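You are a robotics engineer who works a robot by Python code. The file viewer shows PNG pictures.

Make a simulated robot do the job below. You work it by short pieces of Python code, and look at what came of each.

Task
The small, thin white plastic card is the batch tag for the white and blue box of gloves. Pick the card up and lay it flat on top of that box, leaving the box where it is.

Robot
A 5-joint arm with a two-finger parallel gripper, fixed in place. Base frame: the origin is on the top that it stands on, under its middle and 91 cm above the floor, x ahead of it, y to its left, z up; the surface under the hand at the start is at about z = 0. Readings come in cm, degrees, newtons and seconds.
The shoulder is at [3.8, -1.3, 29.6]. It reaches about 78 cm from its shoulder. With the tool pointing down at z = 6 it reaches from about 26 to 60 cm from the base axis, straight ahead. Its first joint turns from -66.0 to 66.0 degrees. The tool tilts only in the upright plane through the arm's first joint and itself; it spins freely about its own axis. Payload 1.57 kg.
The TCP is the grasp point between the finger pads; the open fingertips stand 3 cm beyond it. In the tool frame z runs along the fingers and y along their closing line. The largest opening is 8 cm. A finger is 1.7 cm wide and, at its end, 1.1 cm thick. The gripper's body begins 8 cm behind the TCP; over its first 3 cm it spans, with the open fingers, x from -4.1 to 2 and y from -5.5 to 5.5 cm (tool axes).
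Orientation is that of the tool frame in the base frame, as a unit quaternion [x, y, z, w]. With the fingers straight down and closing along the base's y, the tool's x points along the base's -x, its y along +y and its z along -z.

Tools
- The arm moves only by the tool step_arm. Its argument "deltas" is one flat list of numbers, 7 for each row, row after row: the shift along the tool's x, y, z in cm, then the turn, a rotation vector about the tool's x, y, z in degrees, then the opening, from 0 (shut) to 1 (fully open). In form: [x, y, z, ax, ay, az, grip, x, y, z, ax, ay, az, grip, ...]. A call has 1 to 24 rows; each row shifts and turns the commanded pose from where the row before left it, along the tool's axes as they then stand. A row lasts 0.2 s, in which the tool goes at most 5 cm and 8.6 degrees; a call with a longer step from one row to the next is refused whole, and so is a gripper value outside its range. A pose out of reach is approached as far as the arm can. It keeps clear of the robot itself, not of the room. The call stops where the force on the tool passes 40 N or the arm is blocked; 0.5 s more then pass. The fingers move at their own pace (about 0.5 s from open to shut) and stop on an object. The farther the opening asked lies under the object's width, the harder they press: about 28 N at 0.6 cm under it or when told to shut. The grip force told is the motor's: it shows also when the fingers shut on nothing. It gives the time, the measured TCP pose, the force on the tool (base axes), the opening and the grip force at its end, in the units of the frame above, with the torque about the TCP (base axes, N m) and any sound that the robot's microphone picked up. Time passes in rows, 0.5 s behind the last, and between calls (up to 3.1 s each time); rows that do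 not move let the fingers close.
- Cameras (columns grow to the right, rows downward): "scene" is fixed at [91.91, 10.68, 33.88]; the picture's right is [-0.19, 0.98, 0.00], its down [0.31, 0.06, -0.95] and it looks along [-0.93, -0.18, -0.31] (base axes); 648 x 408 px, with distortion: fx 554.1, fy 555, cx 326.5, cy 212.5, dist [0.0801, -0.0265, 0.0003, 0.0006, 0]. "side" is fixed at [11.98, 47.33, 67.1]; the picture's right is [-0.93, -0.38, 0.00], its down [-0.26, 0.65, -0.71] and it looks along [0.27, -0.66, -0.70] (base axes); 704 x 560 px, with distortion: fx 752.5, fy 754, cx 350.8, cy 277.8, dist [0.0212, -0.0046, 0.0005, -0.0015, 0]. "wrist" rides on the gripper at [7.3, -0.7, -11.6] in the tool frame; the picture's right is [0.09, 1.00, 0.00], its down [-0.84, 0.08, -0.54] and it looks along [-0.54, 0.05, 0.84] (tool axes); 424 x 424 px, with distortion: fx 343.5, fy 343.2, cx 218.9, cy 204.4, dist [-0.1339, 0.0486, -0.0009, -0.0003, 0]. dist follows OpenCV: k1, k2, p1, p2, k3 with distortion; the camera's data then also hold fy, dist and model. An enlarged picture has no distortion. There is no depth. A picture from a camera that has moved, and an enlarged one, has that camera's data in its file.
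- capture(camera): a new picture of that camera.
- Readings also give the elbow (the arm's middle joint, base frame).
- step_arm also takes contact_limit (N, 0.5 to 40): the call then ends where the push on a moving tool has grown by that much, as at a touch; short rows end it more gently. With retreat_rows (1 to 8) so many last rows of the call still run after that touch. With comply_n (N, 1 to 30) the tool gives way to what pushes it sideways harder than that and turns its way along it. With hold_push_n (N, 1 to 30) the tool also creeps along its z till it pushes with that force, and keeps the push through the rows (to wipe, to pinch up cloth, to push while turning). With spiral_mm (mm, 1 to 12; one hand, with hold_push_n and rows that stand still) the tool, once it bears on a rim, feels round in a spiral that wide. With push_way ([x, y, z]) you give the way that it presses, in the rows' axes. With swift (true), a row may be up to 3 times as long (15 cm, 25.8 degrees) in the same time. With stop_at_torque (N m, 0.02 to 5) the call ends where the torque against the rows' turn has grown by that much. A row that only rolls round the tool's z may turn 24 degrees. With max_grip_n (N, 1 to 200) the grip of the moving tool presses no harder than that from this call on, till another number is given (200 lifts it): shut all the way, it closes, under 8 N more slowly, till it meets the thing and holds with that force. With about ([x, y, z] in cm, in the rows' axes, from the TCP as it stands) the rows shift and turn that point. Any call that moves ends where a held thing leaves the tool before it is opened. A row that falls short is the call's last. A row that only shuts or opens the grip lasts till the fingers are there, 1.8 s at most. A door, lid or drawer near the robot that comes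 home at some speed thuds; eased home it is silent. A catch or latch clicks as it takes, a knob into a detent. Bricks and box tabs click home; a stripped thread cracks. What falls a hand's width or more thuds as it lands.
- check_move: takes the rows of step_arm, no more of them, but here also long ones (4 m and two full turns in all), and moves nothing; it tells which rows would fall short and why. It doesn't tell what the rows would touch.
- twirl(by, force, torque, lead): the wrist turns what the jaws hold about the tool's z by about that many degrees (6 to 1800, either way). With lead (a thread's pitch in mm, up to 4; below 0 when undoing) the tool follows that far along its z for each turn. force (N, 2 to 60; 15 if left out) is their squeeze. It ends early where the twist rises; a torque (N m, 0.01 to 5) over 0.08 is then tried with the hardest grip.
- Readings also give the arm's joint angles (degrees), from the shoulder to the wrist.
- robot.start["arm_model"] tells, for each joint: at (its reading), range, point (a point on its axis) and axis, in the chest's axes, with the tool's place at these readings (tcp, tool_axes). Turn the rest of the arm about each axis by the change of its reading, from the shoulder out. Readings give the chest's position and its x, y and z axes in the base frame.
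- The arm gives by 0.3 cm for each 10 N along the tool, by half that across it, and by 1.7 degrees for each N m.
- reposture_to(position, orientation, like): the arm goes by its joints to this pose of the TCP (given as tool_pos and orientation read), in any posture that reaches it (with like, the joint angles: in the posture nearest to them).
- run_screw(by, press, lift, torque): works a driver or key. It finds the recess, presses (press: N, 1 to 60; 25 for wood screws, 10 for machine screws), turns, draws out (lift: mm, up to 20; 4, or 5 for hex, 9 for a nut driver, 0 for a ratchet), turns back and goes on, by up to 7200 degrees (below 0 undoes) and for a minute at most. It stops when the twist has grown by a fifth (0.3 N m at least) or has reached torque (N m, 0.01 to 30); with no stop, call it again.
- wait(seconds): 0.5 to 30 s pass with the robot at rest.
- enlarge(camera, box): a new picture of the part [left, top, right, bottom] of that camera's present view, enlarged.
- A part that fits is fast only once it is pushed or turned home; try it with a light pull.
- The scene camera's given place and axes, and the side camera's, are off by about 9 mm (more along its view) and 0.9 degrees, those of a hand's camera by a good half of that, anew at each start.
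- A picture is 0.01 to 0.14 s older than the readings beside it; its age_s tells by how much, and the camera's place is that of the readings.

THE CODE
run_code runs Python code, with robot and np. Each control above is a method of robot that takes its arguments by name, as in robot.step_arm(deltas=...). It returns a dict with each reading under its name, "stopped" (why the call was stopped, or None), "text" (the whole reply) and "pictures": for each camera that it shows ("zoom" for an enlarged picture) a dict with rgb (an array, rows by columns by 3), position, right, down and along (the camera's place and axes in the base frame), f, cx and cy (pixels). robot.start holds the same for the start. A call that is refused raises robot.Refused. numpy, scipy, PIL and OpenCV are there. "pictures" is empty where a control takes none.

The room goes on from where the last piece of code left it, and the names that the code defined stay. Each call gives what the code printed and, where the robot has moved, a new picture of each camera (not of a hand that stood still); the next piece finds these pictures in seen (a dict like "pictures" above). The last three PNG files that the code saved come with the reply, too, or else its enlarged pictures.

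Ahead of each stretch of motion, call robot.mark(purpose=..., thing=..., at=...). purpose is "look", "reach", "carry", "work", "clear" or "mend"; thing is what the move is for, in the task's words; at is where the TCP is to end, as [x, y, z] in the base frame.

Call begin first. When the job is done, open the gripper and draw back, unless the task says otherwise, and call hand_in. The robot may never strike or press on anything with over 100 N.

Request:
begin()

```text
The code runs in /workdir/runs/start0.
t: 0.0
tool_pos: [32.5, -11.08, 21.17]
orientation: [-0.001, 1.0, 0.0, 0.0]
ft_force: [-0.2, -0.1, -0.9]
torque: [0.02, 0.03, -0.01]
grip_width: 8.0
grip_force: 0.1
joint angles: [18.8, 0.8, 0.0, 118.3, 0.0, 60.8, -18.8]
elbow: [6.65, -2.24, 55.16]
chest position: [-0.03, 0.03, 29.58]
chest axes: [[1.0, 0.0, 0.0], [0.0, 1.0, 0.0], [0.0, 0.0, 1.0]]
at 0 s; pictures: scene, wrist, side
```

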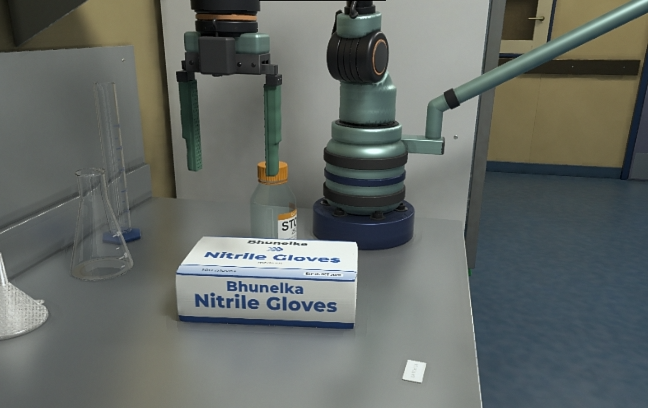

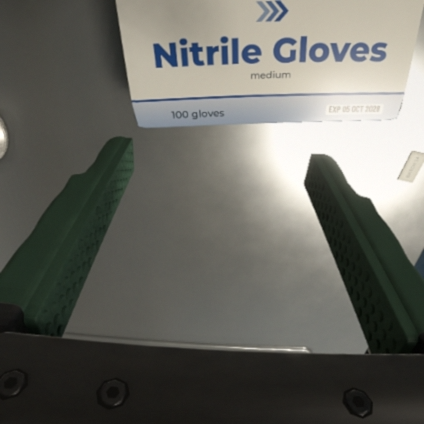

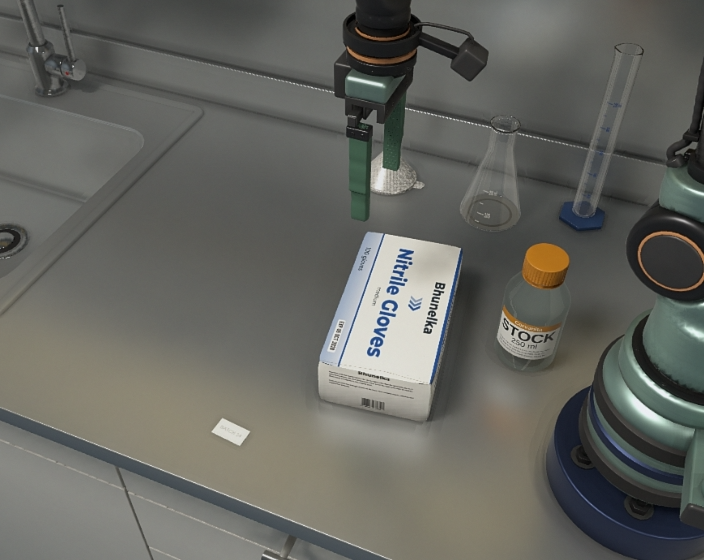

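```python
import cv2, json
from PIL import Image
print({k:(v if k!='pictures' else None) for k,v in robot.start.items()})
for c,p in robot.start['pictures'].items():
    print(c,{k:v for k,v in p.items() if k!='rgb'})
a=robot.enlarge(camera='side',box=[195,400,270,460])
b=robot.enlarge(camera='scene',box=[380,345,450,395])
c=robot.enlarge(camera='wrist',box=[364,135,424,195])
for r in (a,b,c):
    print({k:v for k,v in r['pictures']['zoom'].items() if k!='rgb'}, r['pictures']['zoom']['rgb'].shape)
zs,zc,zw=[r['pictures']['zoom'] for r in (a,b,c)]
```

```text
{'stopped': None, 'text': 't: 0.0\ntool_pos: [32.5, -11.08, 21.17]\norientation: [-0.001, 1.0, 0.0, 0.0]\nft_force: [-0.2, -0.1, -0.9]\ntorque: [0.02, 0.03, -0.01]\ngrip_width: 8.0\ngrip_force: 0.1\njoint angles: [18.8, 0.8, 0.0, 118.3, 0.0, 60.8, -18.8]\nelbow: [6.65, -2.24, 55.16]\nchest position: [-0.03, 0.03, 29.58]\nchest axes: [[1.0, 0.0, 0.0], [0.0, 1.0, 0.0], [0.0, 0.0, 1.0]]', 't': 0.0, 'tool_pos': [32.5, -11.08, 21.17], 'orientation': [-0.001, 1.0, 0.0, 0.0], 'ft_force': [-0.2, -0.1, -0.9], 'torque': [0.02, 0.03, -0.01], 'grip_width': 8.0, 'grip_force': 0.1, 'joint angles': [18.8, 0.8, 0.0, 118.3, 0.0, 60.8, -18.8], 'elbow': [6.65, -2.24, 55.16], 'chest position': [-0.03, 0.03, 29.58], 'chest axes': [[1.0, 0.0, 0.0], [0.0, 1.0, 0.0], [0.0, 0.0, 1.0]], 'pictures': None, 'arm_model': {'at': [18.82, 0.84, 0.0, 118.33, 0.0, 60.83, -18.82], 'range': [[-64.0, 64.0], [-84.0, 118.0], [0.0, 0.0], [2.0, 147.0], [0.0, 0.0], [-107.0, 124.0], [-172.0, 172.0]], 'point': [[0.0, 0.0, -10.6], [3.79, -1.29, 0.0], [3.89, -1.33, 7.73], [6.4, -2.18, 25.72], [15.5, -5.28, 23.09], [32.49, -11.07, 13.07], [32.49, -11.07, 7.07]], 'axis': [[0.0, 0.0, -1.0], [0.3225, 0.9466, 0.0], [0.0, 0.0, 0.0], [0.3225, 0.9466, 0.0], [0.0, 0.0, 0.0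], [0.3225, 0.9466, 0.0], [0.0001, 0.0, -1.0]], 'slides': [False, False, False, False, False, False, False], 'tcp': [32.5, -11.07, -8.43], 'tool_axes': [[-1.0, -0.0001, -0.0001], [-0.0001, 1.0, 0.0], [0.0001, 0.0, -1.0]]}}
scene {'position': array([91.91, 10.68, 33.88]), 'right': array([-0.19  ,  0.9818,  0.    ]), 'down': array([ 0.3059,  0.0592, -0.9502]), 'along': array([-0.9329, -0.1806, -0.3116]), 'f': 554.1, 'cx': 326.5, 'cy': 212.5, 'fy': 555.0, 'dist': array([ 0.0801, -0.0265,  0.0003,  0.0006,  0.    ]), 'model': 'radial', 'age_s': 0.039}
wrist {'position': array([ 25.26, -11.73,  32.87]), 'right': array([-9.250e-02,  9.957e-01,  5.000e-04]), 'down': array([0.8363, 0.0774, 0.5428]), 'along': array([ 0.5404,  0.0506, -0.8399]), 'f': 343.5, 'cx': 218.9, 'cy': 204.4, 'fy': 343.2, 'dist': array([-0.1339,  0.0486, -0.0009, -0.0003,  0.    ]), 'model': 'radial', 'age_s': 0.052}
side {'position': array([11.98, 47.33, 67.1 ]), 'right': array([-0.9265, -0.3763,  0.    ]), 'down': array([-0.263 ,  0.6477, -0.715 ]), 'along': array([ 0.269 , -0.6625, -0.6991]), 'f': 752.5, 'cx': 350.8, 'cy': 277.8, 'fy': 754.0, 'dist': array([ 0.0212, -0.0046,  0.0005, -0.0015,  0.    ]), 'model': 'radial', 'age_s': 0.033}
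{'position': array([11.98, 47.33, 67.1 ]), 'right': array([-0.9265, -0.3763,  0.    ]), 'down': array([-0.263 ,  0.6477, -0.715 ]), 'along': array([ 0.269 , -0.6625, -0.6991]), 'f': 7085.0, 'cx': 1462.8, 'cy': -1145.1, 'age_s': 0.033} (563, 704, 3)
{'position': array([91.91, 10.68, 33.88]), 'right': array([-0.19  ,  0.9818,  0.    ]), 'down': array([ 0.3059,  0.0592, -0.9502]), 'along': array([-0.9329, -0.1806, -0.3116]), 'f': 4612.9, 'cx': -406.3, 'cy': -1092.1, 'age_s': 0.039} (411, 648, 3)
{'position': array([ 25.26, -11.73,  32.87]), 'right': array([-9.250e-02,  9.957e-01,  5.000e-04]), 'down': array([0.8363, 0.0774, 0.5428]), 'along': array([ 0.5404,  0.0506, -0.8399]), 'f': 2167.9, 'cx': -938.2, 'cy': 472.4, 'age_s': 0.052} (424, 424, 3)
at 0 s; pictures: 002_zoom.png, 003_zoom.png, 004_zoom.png
```

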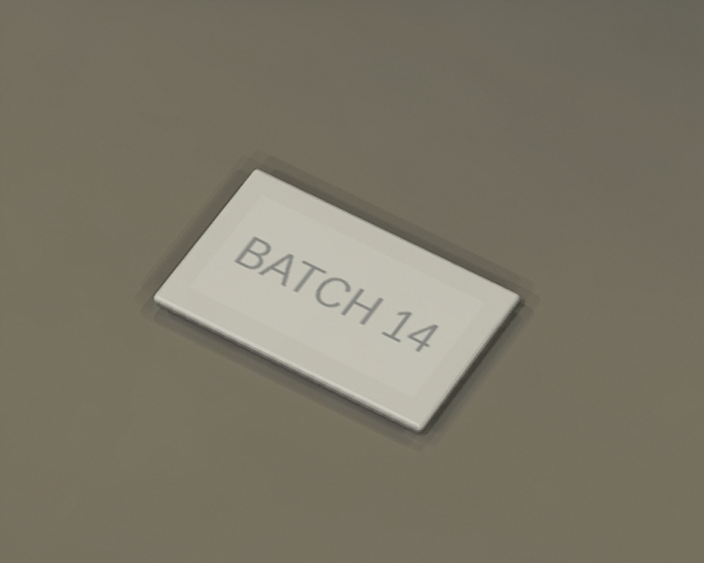

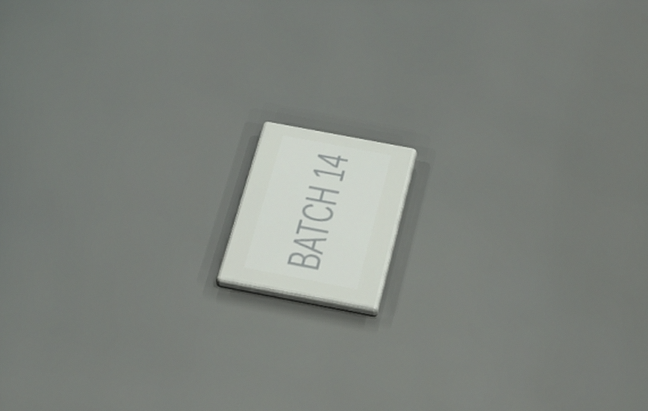

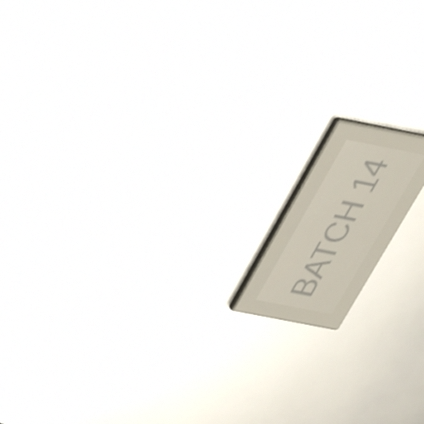

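```python
from scipy.spatial.transform import Rotation as Rot
def ray(p,uv):
    u,v=uv
    if 'dist' in p:
        K=np.array([[p['f'],0,p['cx']],[0,p.get('fy',p['f']),p['cy']],[0,0,1]])
        x,y=cv2.undistortPoints(np.array([[[u,v]]],float),K,np.array(p['dist']))[0,0]
    else:
        x,y=(u-p['cx'])/p['f'],(v-p['cy'])/p['f']
    d=np.array(p['along'])+x*np.array(p['right'])+y*np.array(p['down'])
    return np.array(p['position'],float),d/np.linalg.norm(d)
def onz(p,uv,z):
    o,d=ray(p,uv); return o+d*(z-o[2])/d[2]
def tri(*obs):
    A=np.zeros((3,3));b=np.zeros(3);rs=[ray(*o) for o in obs]
    for o,d in rs:
        M=np.eye(3)-np.outer(d,d);A+=M;b+=M@o
    X=np.linalg.solve(A,b)
    return X,[round(float(np.linalg.norm(np.cross(X-o,d))),2) for o,d in rs]
def proj(p,X):
    d=np.array(X,float)-p['position']; v=np.array([d@p['right'],d@p['down'],d@p['along']])
    K=np.array([[p['f'],0,p['cx']],[0,p.get('fy',p['f']),p['cy']],[0,0,1]])
    return cv2.projectPoints(v[None],np.zeros(3),np.zeros(3),K,np.array(p.get('dist',np.zeros(5))))[0][0,0]
np.set_printoptions(precision=2,suppress=True)
cs=dict(A=(256,169),B=(522,297),C=(422,428),D=(154,298))
cc=dict(A=(217,278),B=(266,122),C=(417,149),D=(378,308))
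cw=dict(A=(233,308),B=(337,118),D=(338,329))
for k in 'ABCD':
    print(k,onz(zs,cs[k],0.15),onz(zc,cc[k],0.15),onz(zw,cw[k],0.15) if k in cw else None, tri((zs,cs[k]),(zc,cc[k])))
a=robot.enlarge(camera='side',box=[300,215,480,435])
b=robot.enlarge(camera='scene',box=[165,220,375,340])
c=robot.enlarge(camera='scene',box=[160,60,310,190])
bs,bc,fc=[r['pictures']['zoom'] for r in (a,b,c)]
```

```text
A [42.41  8.83  0.15] [42.62  8.96  0.15] [41.12  9.91  0.15] (array([42.45,  8.88,  0.08]), [0.08, 0.08])
B [38.81  9.23  0.15] [39.06  9.36  0.15] [37.57 10.25  0.15] (array([38.85,  9.28,  0.07]), [0.09, 0.09])
C [39.04 11.16  0.15] [39.32 11.31  0.15] None (array([39.09, 11.22,  0.06]), [0.1, 0.1])
D [42.62 10.79  0.15] [42.87 10.92  0.15] [41.35 11.88  0.15] (array([42.67, 10.84,  0.06]), [0.09, 0.09])
at 0 s; pictures: 005_zoom.png, 006_zoom.png, 007_zoom.png
```

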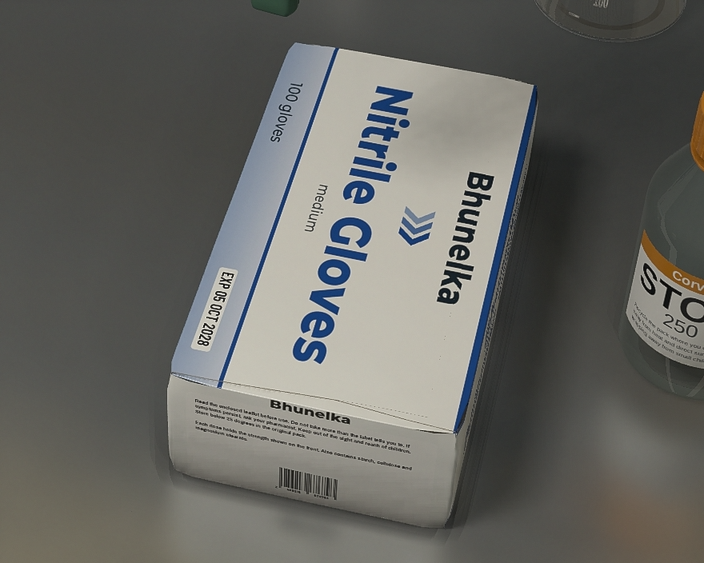

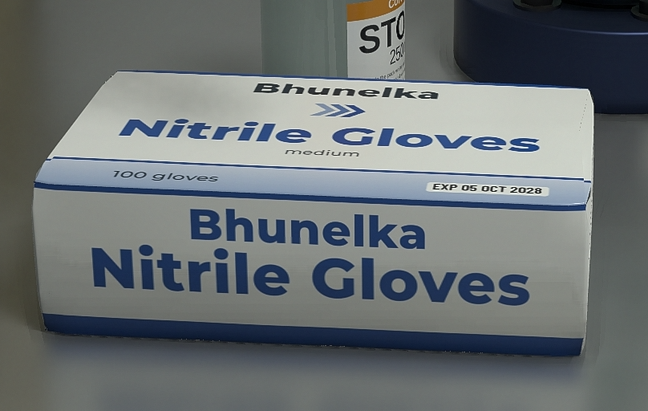

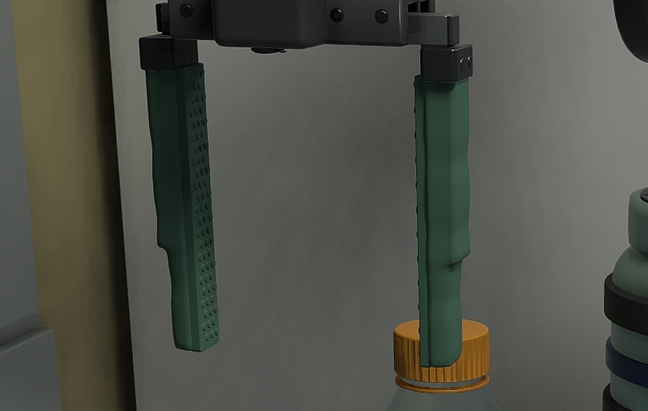

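```python
pts={'TL':((537,85),(116,71)),'TR':((457,432),(588,89)),'lineL':((336,48),(48,158)),'lineR':((219,386),(588,181)),'FL':((294,43),(35,183)),'FR':((172,373),(586,206)),'arrow':((411,245),(364,111))}
for k,(s,c) in pts.items(): print(k,tri((bs,s),(bc,c)))
a=robot.enlarge(camera='side',box=[325,120,425,230])
b=robot.enlarge(camera='scene',box=[170,130,300,195])
fs,fc=[r['pictures']['zoom'] for r in (a,b)]
def draw(p,pts,name):
    im=p['rgb'].copy()
    for X in pts:
        u,v=proj(p,X); cv2.circle(im,(int(round(u)),int(round(v))),2,(255,0,0),-1)
    Image.fromarray(im).save(name)
T=np.array(robot.start['tool_pos'])
tips=[T+np.array([sx*.85,sy*w,-3]) for sx in(-1,1) for sy in (-1,1) for w in (4,5.1)]
draw(fs,tips,'a.png');draw(fc,tips,'b.png')
w0=robot.start['pictures']['wrist']
c=robot.enlarge(camera='wrist',box=[70,30,370,330]);fw=c['pictures']['zoom']
draw(fw,tips,'c.png')
```

```text
TL (array([ 24.76, -19.57,   6.85]), [0.09, 0.09])
TR (array([22.07,  1.14,  6.61]), [0.07, 0.07])
lineL (array([ 34.32, -18.41,   6.87]), [0.03, 0.03])
lineR (array([31.62,  2.49,  6.55]), [0.08, 0.08])
FL (array([ 36.33, -18.05,   6.76]), [0.01, 0.01])
FR (array([33.65,  2.64,  6.5 ]), [0.16, 0.16])
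arrow (array([26.92, -7.64,  6.77]), [0.0, 0.0])
at 0 s; pictures: a.png, b.png, c.png
```

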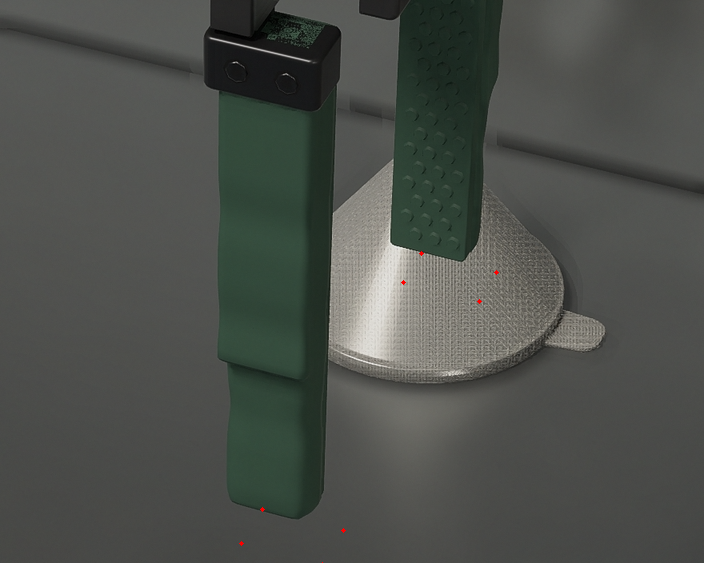

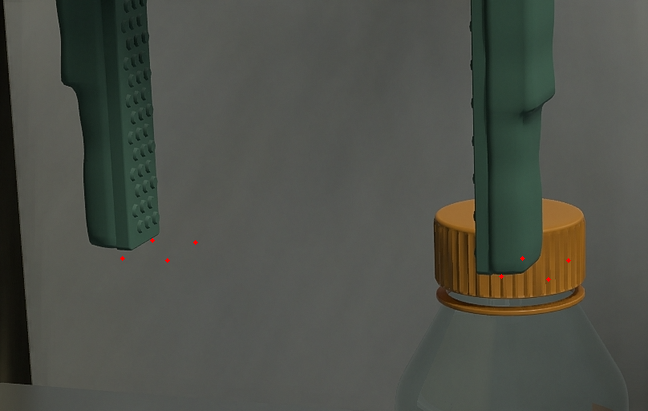

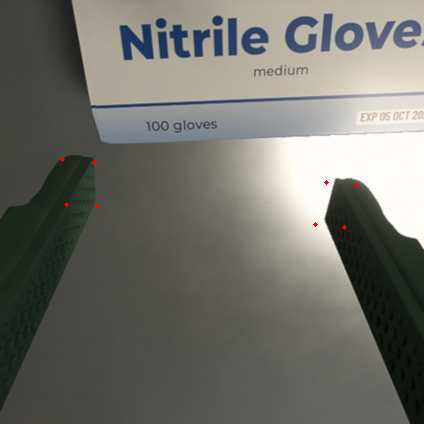

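```python
a=robot.enlarge(camera='wrist',box=[90,80,190,180]); wl=a['pictures']['zoom']
a=robot.enlarge(camera='wrist',box=[290,90,410,210]); wr=a['pictures']['zoom']
a=robot.enlarge(camera='wrist',box=[220,0,340,120]); wt=a['pictures']['zoom']
for n,p in (('a',wl),('b',wr),('c',wt)):
    Image.fromarray(p['rgb']).resize((848,848),Image.BICUBIC).save(n+'.png')
```

```text
at 0 s; pictures: a.png, b.png, c.png
```

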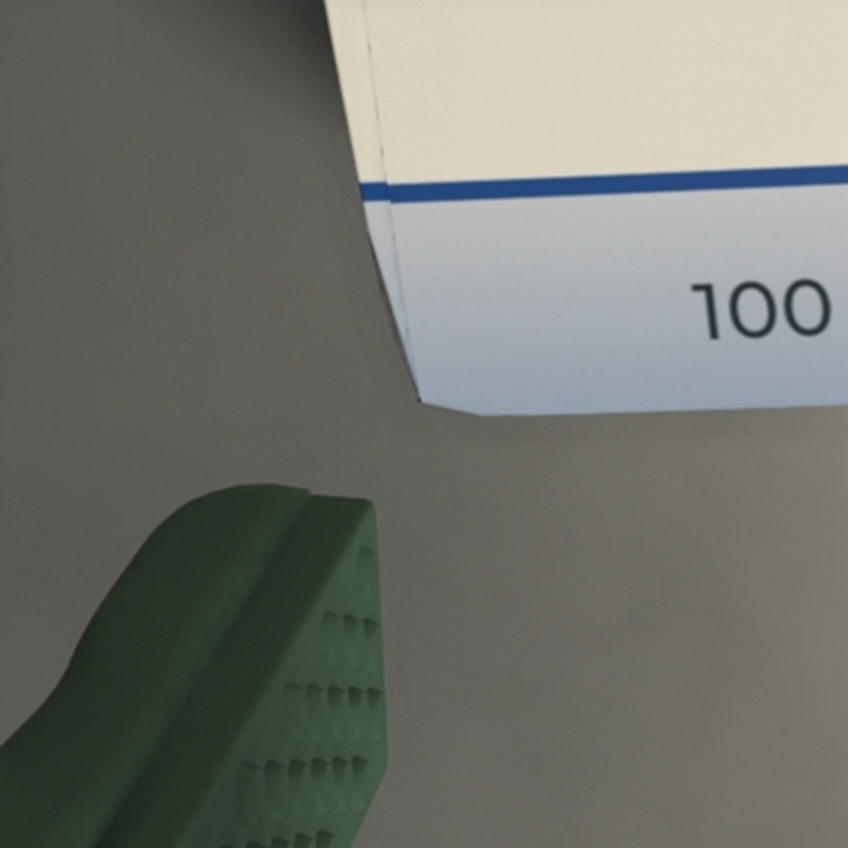

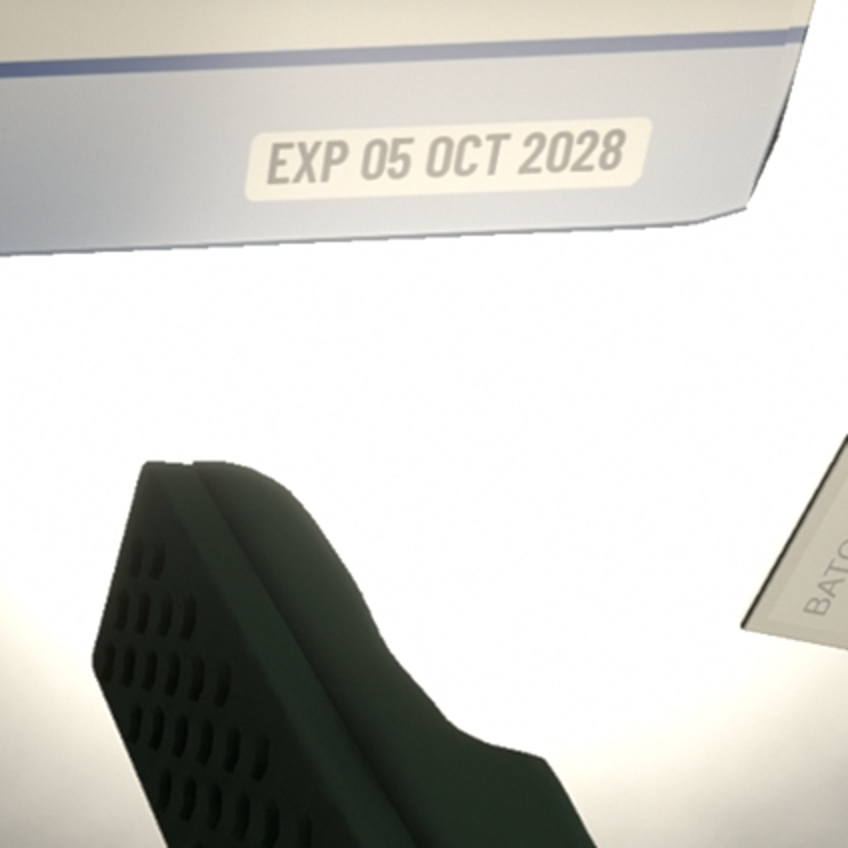

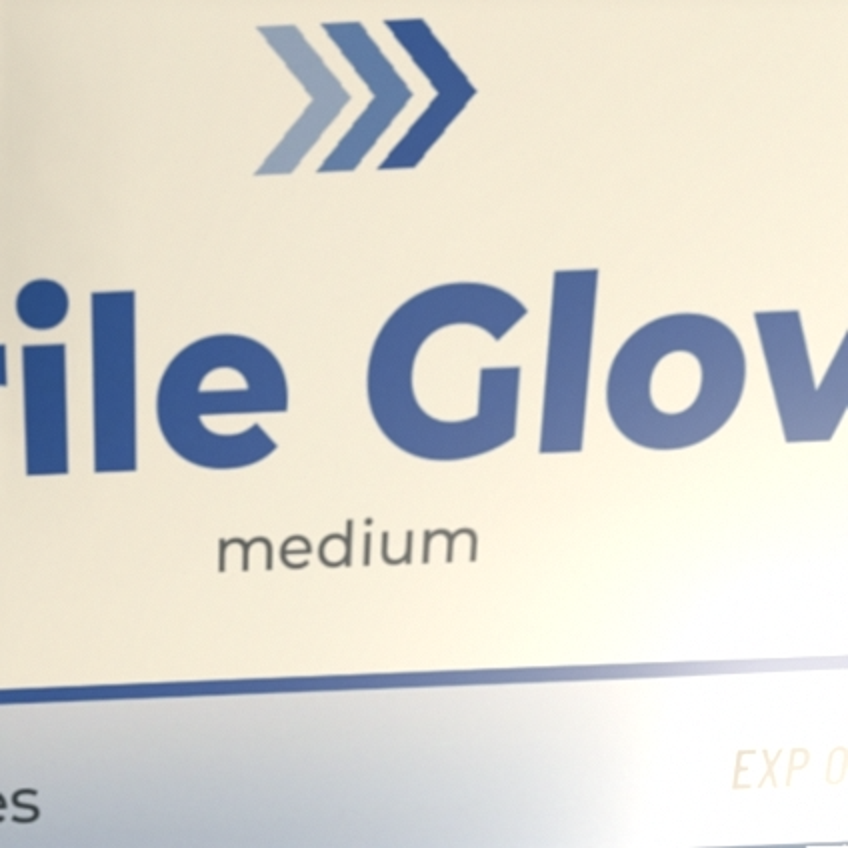

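```python
from scipy.optimize import least_squares
R0=Rot.from_quat(robot.start['orientation']).as_matrix()
def corr(p,cam,x,Rt=None):
    i={'side':0,'scene':6,'wrist':12}[cam]
    dt,dr=x[i:i+3],x[i+3:i+6]
    B=np.array([p['right'],p['down'],p['along']]).T
    B2=B@Rot.from_rotvec(np.radians(dr)).as_matrix()
    q=dict(p); q['position']=p['position']+B@dt; q['right'],q['down'],q['along']=B2.T
    return q
h=lambda u,v:((u+.5)/2-.5,(v+.5)/2-.5)
obs=[] # (name,cam,pic,uv,sigma px)
for k in 'ABCD':
    obs+=[(k,'side',zs,cs[k],3),(k,'scene',zc,cc[k],3)]
    if k in cw: obs.append((k,'wrist',zw,cw[k],3))
for k,(s,c) in pts.items(): obs+=[(k,'side',bs,s,2),(k,'scene',bc,c,2)]
obs+=[('arrow','wrist',wt,h(477,91),1.5),('lineL','wrist',wl,h(362,191),4),('lineR','wrist',wr,h(806,34),4),('FL','wrist',wl,h(420,402),4),('FR','wrist',wr,h(748,207),4)]
# fingertip inner corners: f{sy}{sx} in base axes
obs+=[('f--','wrist',wl,h(374,502),2),('f-+','wrist',wl,h(388,768),3),('f+-','wrist',wr,h(144,463),2),('f++','wrist',wr,h(92,660),3),
      ('f-+','side',fs,(391,245),2),('f--','side',fs,(463,262),2),('f-+','scene',fc,(132,250),2),('f--','scene',fc,(159,236),2),('f++','scene',fc,(477,273),2)]
names=sorted({o[0] for o in obs if o[0][0]!='f'})
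X0={n:tri(*[(o[2],o[3]) for o in obs if o[0]==n])[0] for n in names}
def unpack(x):
    P={n:x[21+3*i:24+3*i] for i,n in enumerate(names)}
    for sy,a in ((-1,'-'),(1,'+')):
        for sx,b in ((-1,'-'),(1,'+')):
            P['f'+a+b]=T+np.array([sx*(.75+x[18]),sy*(4+x[19]),-3+x[20]])
    return P
def res(x):
    P=unpack(x); r=[]
    for n,cam,p,uv,s in obs: r+=list((proj(corr(p,cam,x),P[n])-uv)/s)
    sg=[.45,.45,.8,.5,.5,.5]*2+[.3,.3,.4,.3,.3,.3]+[.1,.1,.1]
    r+=list(x[:21]/sg)
    r+=[(P[k][2]-.15)/.15 for k in 'ABCD']
    return np.array(r)
x0=np.r_[np.zeros(21),np.concatenate([X0[n] for n in names])]
sol=least_squares(res,x0); xs=sol.x; P=unpack(xs)
print(xs[:18].reshape(3,6),xs[18:21],sol.cost)
for n in P: print(n,P[n])
C=np.mean([P[k] for k in 'ABCD'],0); e=(P['A']-P['B']+P['D']-P['C'])/2; w=(P['D']-P['A']+P['C']-P['B'])/2
print(C,np.linalg.norm(e),np.linalg.norm(w),np.degrees(np.arctan2(e[1],e[0])),np.degrees(np.arctan2(w[1],w[0])))
print(np.mean([P[k] for k in ('TL','TR','FL','FR')],0))
print(res(xs)[:2*len(obs)].reshape(-1,2).T)
```

```text
[[-0.06  0.37 -0.17 -0.27  0.32 -0.4 ]
 [ 0.3  -0.24  1.03 -0.08  0.25 -0.84]
 [-0.11  0.1   0.43 -0.12 -0.14  0.1 ]] [0.05 0.07 0.06] 8.336763509481864
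A [41.47  9.57  0.12]
B [37.92  9.94  0.13]
C [38.14 11.89  0.15]
D [41.69 11.52  0.13]
FL [ 35.6  -17.36   6.51]
FR [32.85  3.27  6.48]
TL [ 24.1  -18.91   6.64]
TR [21.37  1.74  6.62]
arrow [26.26 -7.01  6.68]
lineL [ 33.58 -17.77   6.61]
lineR [30.84  3.11  6.55]
f-- [ 31.7  -15.15  18.23]
f-+ [ 33.3  -15.15  18.23]
f+- [31.7  -7.01 18.23]
f++ [33.3  -7.01 18.23]
[39.8  10.73  0.13] 3.5696912390737463 1.9599973153788284 -5.98854843952666 83.75869912120424
[28.48 -7.82  6.56]
[[ 0.26  0.55 -0.53 -0.07 -0.31  0.43 -0.17 -0.27 -0.04  0.14 -0.18  0.12
   0.29 -0.01 -0.02  0.62 -0.24  0.2   0.29  0.1  -0.21 -0.23 -0.48 -0.26
   0.18  0.04  0.52 -0.11  0.18 -0.04 -0.07 -0.14  0.02  0.06  0.02 -0.23
  -0.15  0.41 -0.2 ]
 [-0.05 -0.1   0.28 -0.08  0.16 -0.09  0.22 -0.17 -0.02 -0.11 -0.05 -0.45
   0.34  0.02 -0.02 -0.37  0.22 -0.19  0.11  0.12 -0.08  0.67 -0.43 -0.54
   0.37 -0.14  0.18  0.09  0.04  0.11  0.41 -0.48 -0.34  0.25 -0.03  0.34
   0.47 -0.65  0.13]]
at 0 s; pictures: none, as the robot has not moved
```

```python
def Rdown(yaw): return Rot.from_euler('z',yaw,degrees=True).as_matrix()@np.diag([-1.,1,-1])
def rows_for(p0,Ra,poses):
    out=[];p=np.array(p0,float);R=Ra
    for q,Rq,g in poses:
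        out+=list(R.T@(np.array(q)-p))+list(np.degrees(Rot.from_matrix(R.T@Rq).as_rotvec()))+[float(g)]
        p,R=np.array(q,float),Rq
    return [float(v) for v in out]
def bez(ctrl,n):
    from math import comb
    c=np.array(ctrl,float);m=len(c)-1;t=np.linspace(0,1,400)
    cv=sum(comb(m,i)*(t**i*(1-t)**(m-i))[:,None]*c[i] for i in range(m+1))
    L=np.r_[0,np.cumsum(np.linalg.norm(np.diff(cv,axis=0),axis=1))];L/=L[-1]
    u=np.arange(1,n+1)/n;s=u*u*(3-2*u)
    return [np.array([np.interp(k,L,cv[:,j]) for j in range(3)]) for k in s],s
def pose(r): return np.array(r['tool_pos']),Rot.from_quat(r['orientation']).as_matrix()
yaw=-6.1
ps,s=bez([T,[38.5,7,21],[39.8,10.73,14],[39.8,10.73,5.5]],13)
rows=rows_for(T,R0,[(p,Rdown(yaw*k),1-(1-.45)*k) for p,k in zip(ps,s)])
print(np.array(ps));print(robot.check_move(deltas=rows)['text'])
robot.mark(purpose='reach',thing='white plastic card',at=[39.8,10.73,5.5])
r=robot.step_arm(deltas=rows);print(r['text'])
```

```text
[[ 32.67 -10.57  21.16]
 [ 33.14  -9.16  21.12]
 [ 33.85  -7.    21.  ]
 [ 34.76  -4.29  20.71]
 [ 35.79  -1.19  20.14]
 [ 36.88   2.06  19.14]
 [ 37.92   5.18  17.55]
 [ 38.79   7.77  15.26]
 [ 39.37   9.48  12.5 ]
 [ 39.66  10.34   9.77]
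 [ 39.77  10.65   7.52]
 [ 39.8   10.72   6.04]
 [ 39.8   10.73   5.5 ]]
every row is in reach
t: 3.0
tool_pos: [39.81, 10.8, 5.71]
orientation: [0.053, 0.999, 0.0, -0.001]
ft_force: [0.0, -0.3, -1.3]
torque: [0.05, 0.01, 0.0]
grip_width: 3.59
grip_force: 0.1
joint angles: [-15.2, 34.8, 0.0, 106.7, 0.0, 38.7, 21.3]
elbow: [20.13, 5.41, 49.2]
joints allow a turn about the tool's z of: [150.0, -190.0]
chest position: [-0.03, 0.03, 29.58]
chest axes: [[1.0, 0.0, 0.0], [0.0, 1.0, 0.0], [0.0, 0.0, 1.0]]
at 3 s; pictures: scene, wrist, side
```

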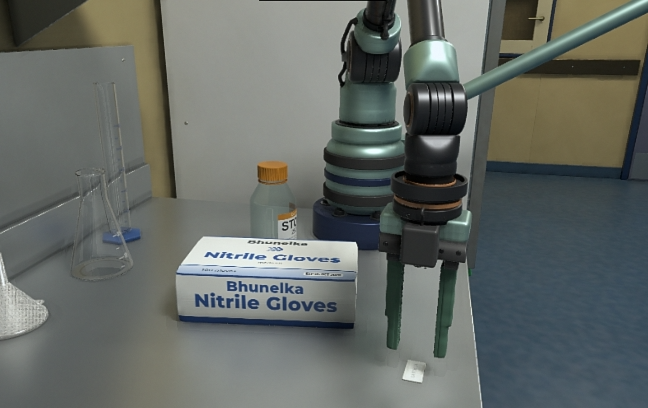

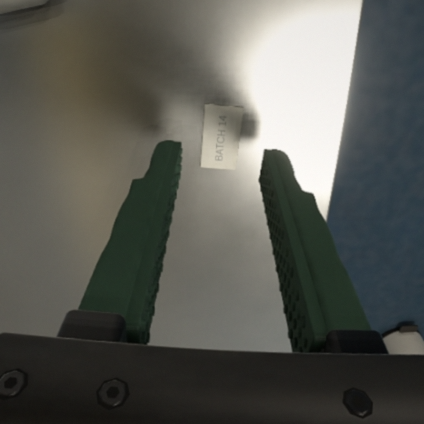

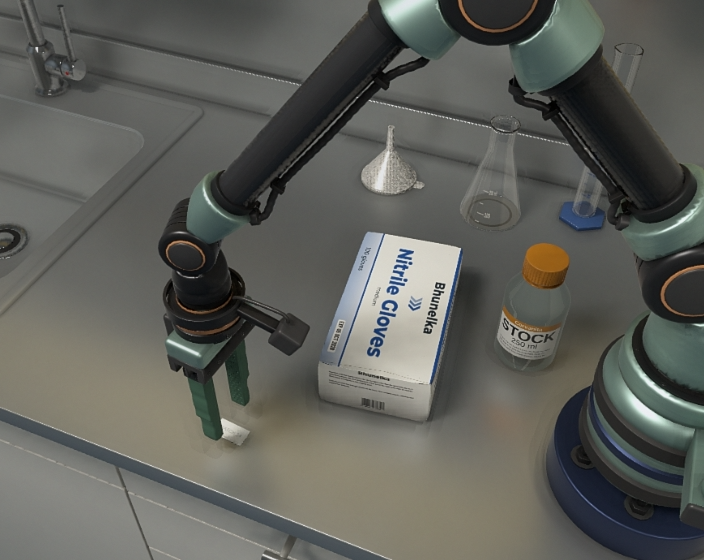

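```python
a=robot.enlarge(camera='wrist',box=[160,85,290,215]); w2=a['pictures']['zoom']
b=robot.enlarge(camera='scene',box=[365,325,465,390]); c2=b['pictures']['zoom']
c=robot.enlarge(camera='side',box=[185,380,275,452]); s2=c['pictures']['zoom']
print(a['text'])
T2,R2=pose(r)
def tipsat(T,R,gw): return [T+R@np.array([sx*.8,sy*(gw/2+.07),2.94]) for sx in(-1,1) for sy in (-1,1)]
def draw2(p,pts,name,k=1):
    im=np.array(Image.fromarray(p['rgb']).resize((p['rgb'].shape[1]*k,p['rgb'].shape[0]*k),Image.BICUBIC))
    for X in pts:
        u,v=(proj(p,X)+.5)*k-.5; cv2.circle(im,(int(round(u)),int(round(v))),2,(255,0,0),-1)
    Image.fromarray(im).save(name)
L=[P[k] for k in 'ABCD']+tipsat(T2,R2,3.59)
draw2(corr(w2,'wrist',xs),L,'a.png',2);draw2(corr(c2,'scene',xs),L,'b.png');draw2(corr(s2,'side',xs),L,'c.png')
```

```text
3.19 times; it has an f, cx and cy of its own
at 3 s; pictures: a.png, b.png, c.png
```

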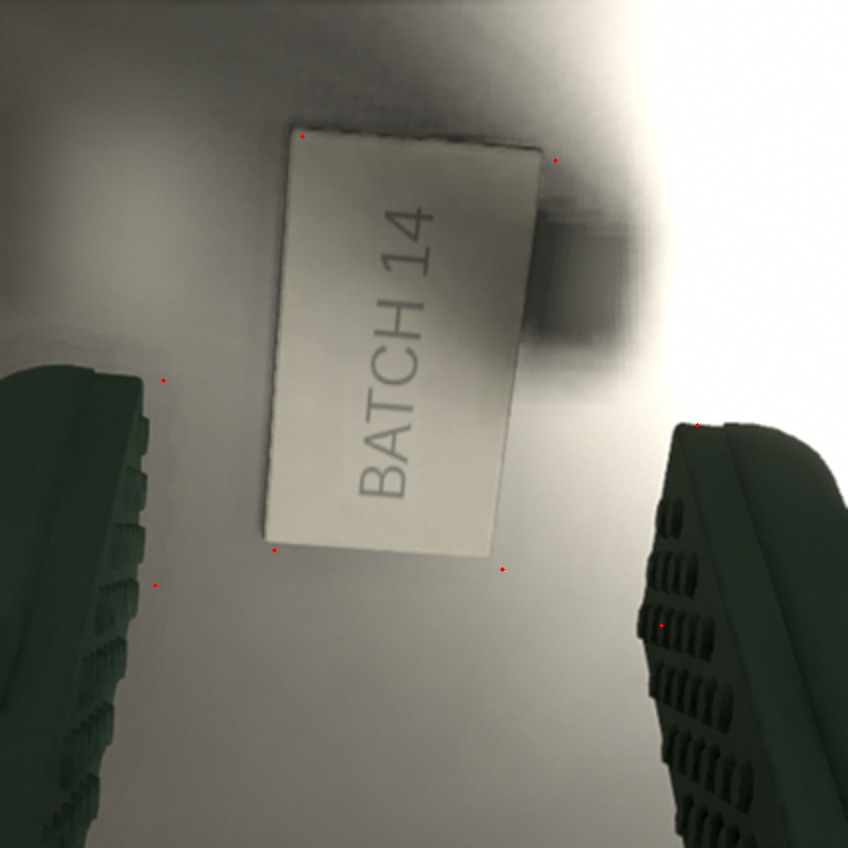

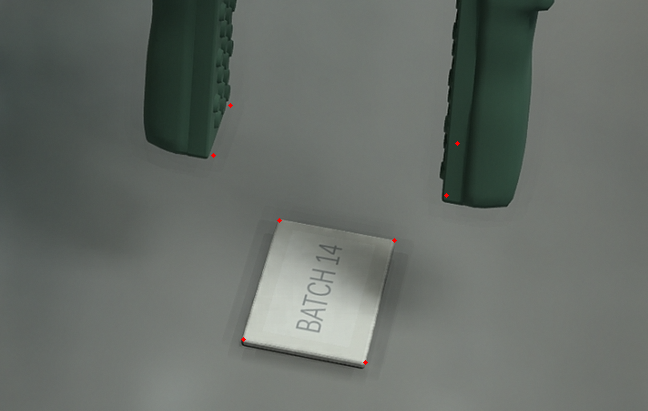

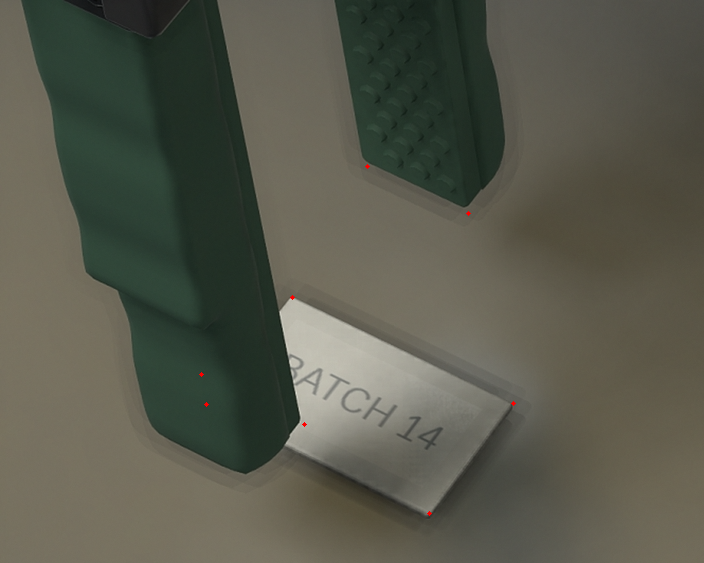

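```python
robot.mark(purpose='reach',thing='white plastic card',at=[39.8,10.75,3.0])
dz=[.4,.5,.5,.4,.25,.15]+[.08]*11
gs=list(np.linspace(.45,.38,6))+[.38]*11
rows=[]
for d,g in zip(dz,gs): rows+=[0,0,d,0,0,0,float(g)]
r=robot.step_arm(deltas=rows,contact_limit=2.5);print(r['text'])
b=robot.enlarge(camera='scene',box=[380,345,450,390]); c3=b['pictures']['zoom']
a=robot.enlarge(camera='wrist',box=[170,105,280,215]); w3=a['pictures']['zoom']
```

```text
t: 5.9
tool_pos: [39.83, 10.73, 2.88]
orientation: [0.053, 0.999, 0.0, -0.002]
ft_force: [-0.3, 0.1, 1.3]
torque: [-0.05, 0.02, 0.02]
grip_width: 3.06
grip_force: 0.0
joint angles: [-15.1, 39.3, 0.0, 106.1, 0.0, 34.8, 21.2]
elbow: [21.51, 5.76, 48.5]
joints allow a turn about the tool's z of: [150.0, -190.0]
chest position: [-0.03, 0.03, 29.58]
chest axes: [[1.0, 0.0, 0.0], [0.0, 1.0, 0.0], [0.0, 0.0, 1.0]]
stopped in row 12: the force on the tool changed by as much as was asked; the commanded pose now lies on the row's line, as far along as the tool got
at 6 s; pictures: scene, wrist, side, 021_zoom.png, 022_zoom.png
```

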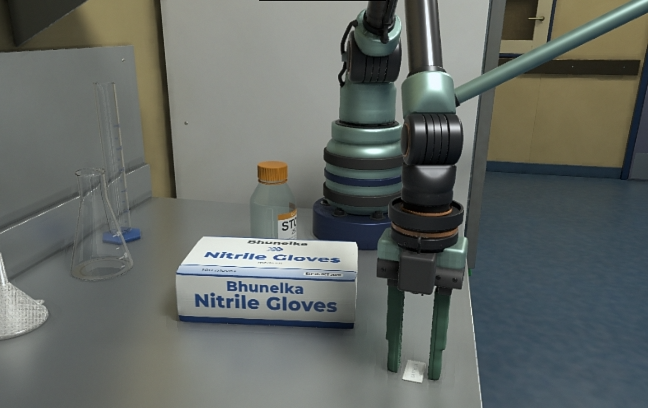

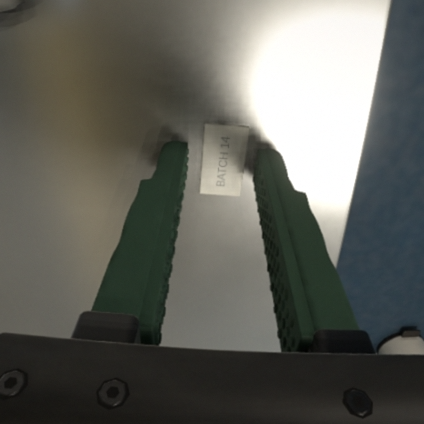

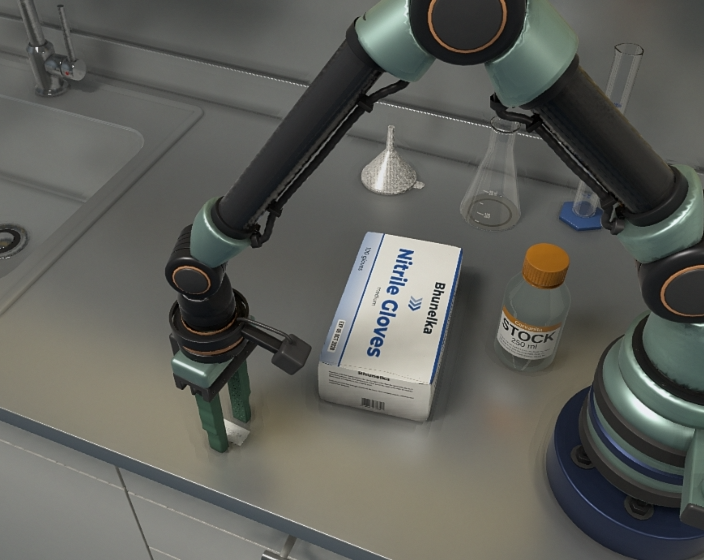

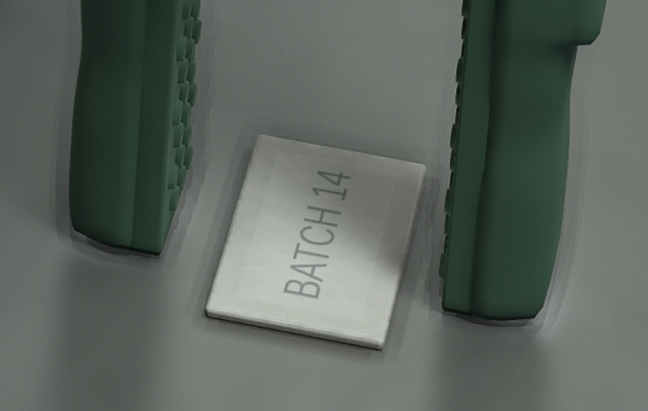

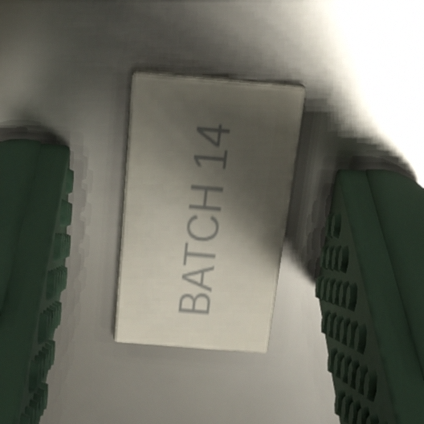

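```python
robot.mark(purpose='reach',thing='white plastic card',at=[39.83,10.73,2.88])
r=robot.step_arm(deltas=[0,0,0,0,0,0,0]*2,max_grip_n=7);print(r['text'])
b=robot.enlarge(camera='scene',box=[380,345,450,390]); c4=b['pictures']['zoom']
a=robot.enlarge(camera='wrist',box=[170,105,280,215]); w4=a['pictures']['zoom']
```

```text
t: 7.2
tool_pos: [39.83, 10.73, 2.88]
orientation: [0.053, 0.999, 0.0, -0.002]
ft_force: [-0.2, -0.3, 0.3]
mean force: [0.02, -0.02, -0.11]
torque: [-0.01, 0.02, 0.0]
grip_width: 1.97
grip_force: 7.9
joint angles: [-15.1, 39.3, 0.0, 106.1, 0.0, 34.8, 21.2]
elbow: [21.51, 5.76, 48.5]
joints allow a turn about the tool's z of: [150.0, -190.0]
chest position: [-0.03, 0.03, 29.58]
chest axes: [[1.0, 0.0, 0.0], [0.0, 1.0, 0.0], [0.0, 0.0, 1.0]]
at 7 s; pictures: scene, wrist, side, 025_zoom.png, 026_zoom.png
```

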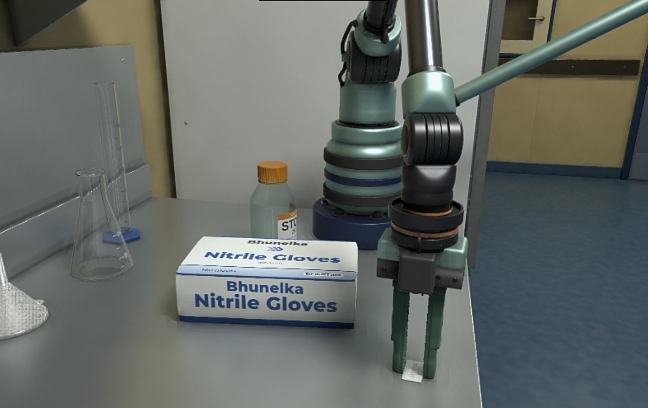

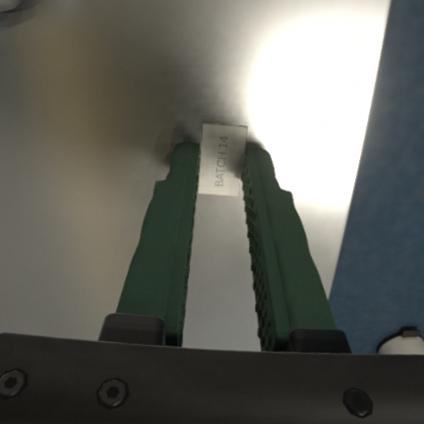

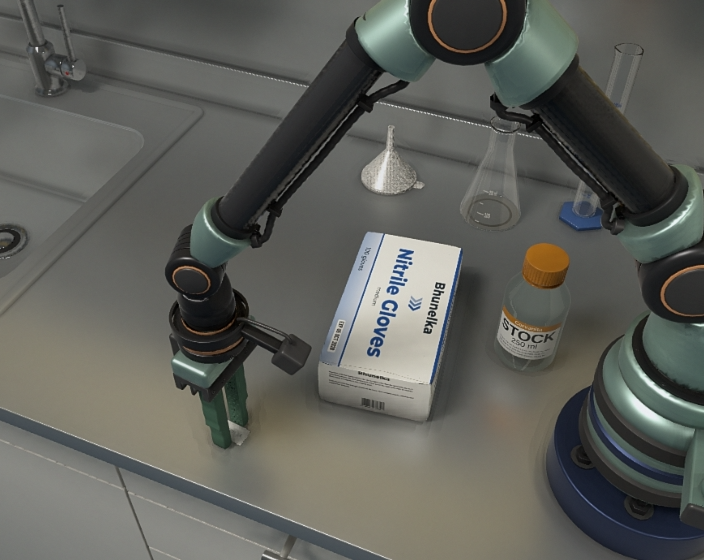

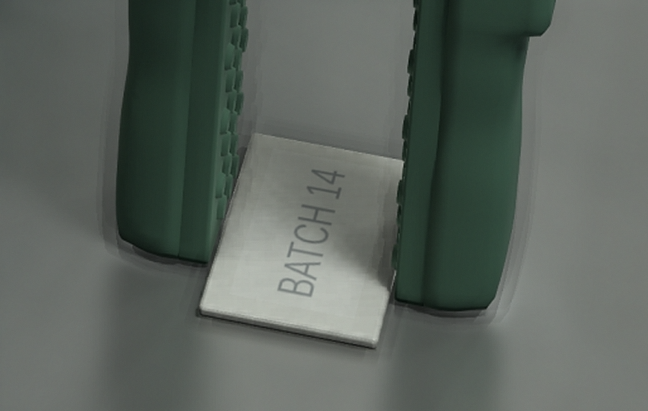

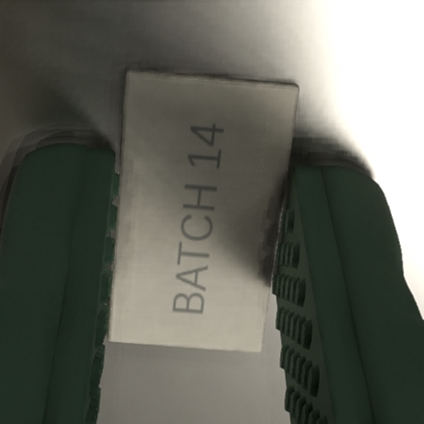

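```python
S0=robot.start['pictures']
print('bottle cap',tri((corr(S0['side'],'side',xs),(547,254)),(corr(S0['scene'],'scene',xs),(272,164))))
robot.mark(purpose='carry',thing='white plastic card',at=[39.83,10.73,5.9])
rows=[]
for d in (.2,.5,.8,.9,.6): rows+=[0,0,-d,0,0,0,0]
r=robot.step_arm(deltas=rows);print(r['text'])
b=robot.enlarge(camera='scene',box=[380,320,450,380]); c5=b['pictures']['zoom']
a=robot.enlarge(camera='wrist',box=[170,105,280,215]); w5=a['pictures']['zoom']
```

```text
bottle cap (array([ 14.17, -12.  ,  15.  ]), [0.07, 0.07])
t: 8.6
tool_pos: [39.79, 10.8, 5.99]
orientation: [0.053, 0.999, 0.0, -0.002]
ft_force: [0.0, -1.0, 1.4]
torque: [0.01, -0.03, -0.01]
grip_width: 1.97
grip_force: 7.6
joint angles: [-15.2, 34.3, 0.0, 106.8, 0.0, 39.1, 21.3]
elbow: [19.74, 5.19, 49.48]
joints allow a turn about the tool's z of: [150.0, -190.0]
chest position: [-0.03, 0.03, 29.58]
chest axes: [[1.0, 0.0, 0.0], [0.0, 1.0, 0.0], [0.0, 0.0, 1.0]]
at 9 s; pictures: scene, wrist, side, 029_zoom.png, 030_zoom.png
```

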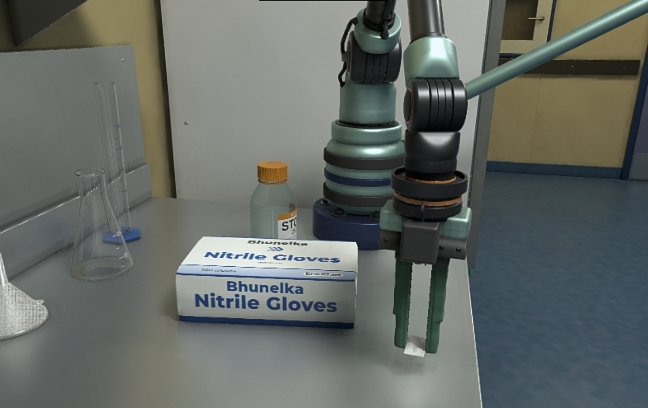

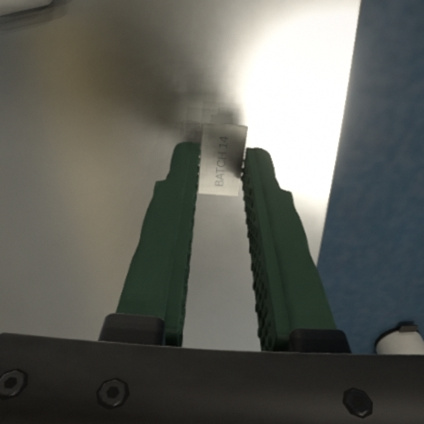

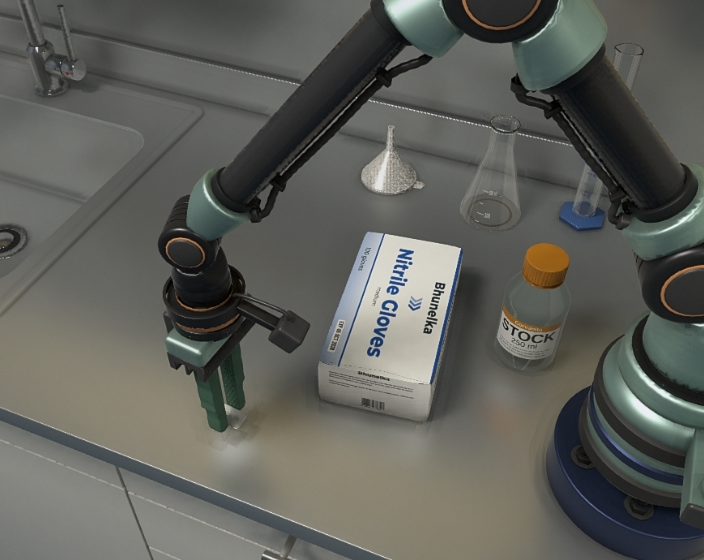

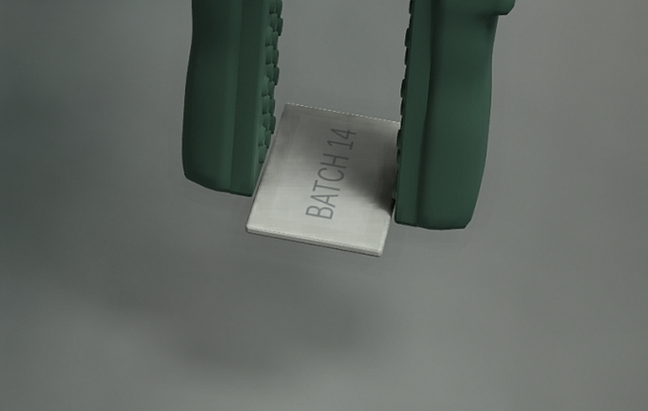

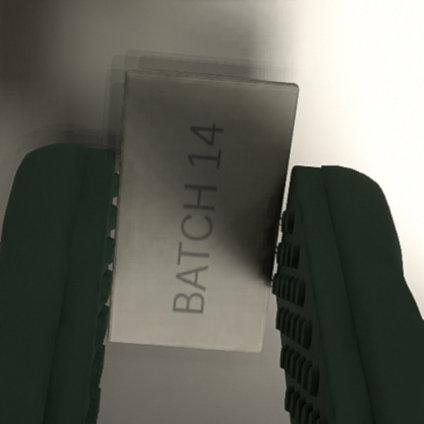

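```python
Pc=np.array([39.81,10.73,5.88]); G=np.array([28.7,-7.8,10.6])
ps,s=bez([Pc,[39.8,10.7,14.5],[36,4.5,15.5],[28.7,-7.8,15.5],G],16)
rows=rows_for(Pc,Rdown(yaw),[(p,Rdown(yaw+(7.6-yaw)*k),0) for p,k in zip(ps,s)])
print(np.array(ps));ck=robot.check_move(deltas=rows)['text'];print(ck)
if 'every row is in reach' in ck:
    robot.mark(purpose='carry',thing='white plastic card',at=[float(v) for v in G])
    r=robot.step_arm(deltas=rows);print(r['text'])
    b=robot.enlarge(camera='scene',box=[225,215,315,275]); c6=b['pictures']['zoom']
    a=robot.enlarge(camera='wrist',box=[170,105,280,215]); w6=a['pictures']['zoom']
```

```text
[[39.81 10.73  6.19]
 [39.78 10.68  7.08]
 [39.65 10.47  8.43]
 [39.31  9.9  10.09]
 [38.62  8.76 11.72]
 [37.6   7.07 13.  ]
 [36.37  5.04 13.85]
 [35.05  2.84 14.31]
 [33.72  0.61 14.47]
 [32.42 -1.55 14.38]
 [31.23 -3.56 14.05]
 [30.18 -5.31 13.49]
 [29.36 -6.68 12.7 ]
 [28.87 -7.52 11.74]
 [28.71 -7.78 10.91]
 [28.7  -7.8  10.6 ]]
every row is in reach
t: 12.2
tool_pos: [28.81, -7.75, 10.71]
orientation: [-0.065, 0.998, -0.001, 0.0]
ft_force: [-0.1, -0.1, 0.4]
torque: [-0.05, 0.03, -0.06]
grip_width: 1.97
grip_force: 8.4
joint angles: [15.1, 7.2, 0.0, 135.6, 0.0, 37.1, -22.5]
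elbow: [9.27, -2.67, 54.96]
joints allow a turn about the tool's z of: [190.0, -150.0]
chest position: [-0.03, 0.03, 29.58]
chest axes: [[1.0, 0.0, 0.0], [0.0, 1.0, 0.0], [0.0, 0.0, 1.0]]
at 12 s; pictures: scene, wrist, side, 034_zoom.png, 035_zoom.png
```

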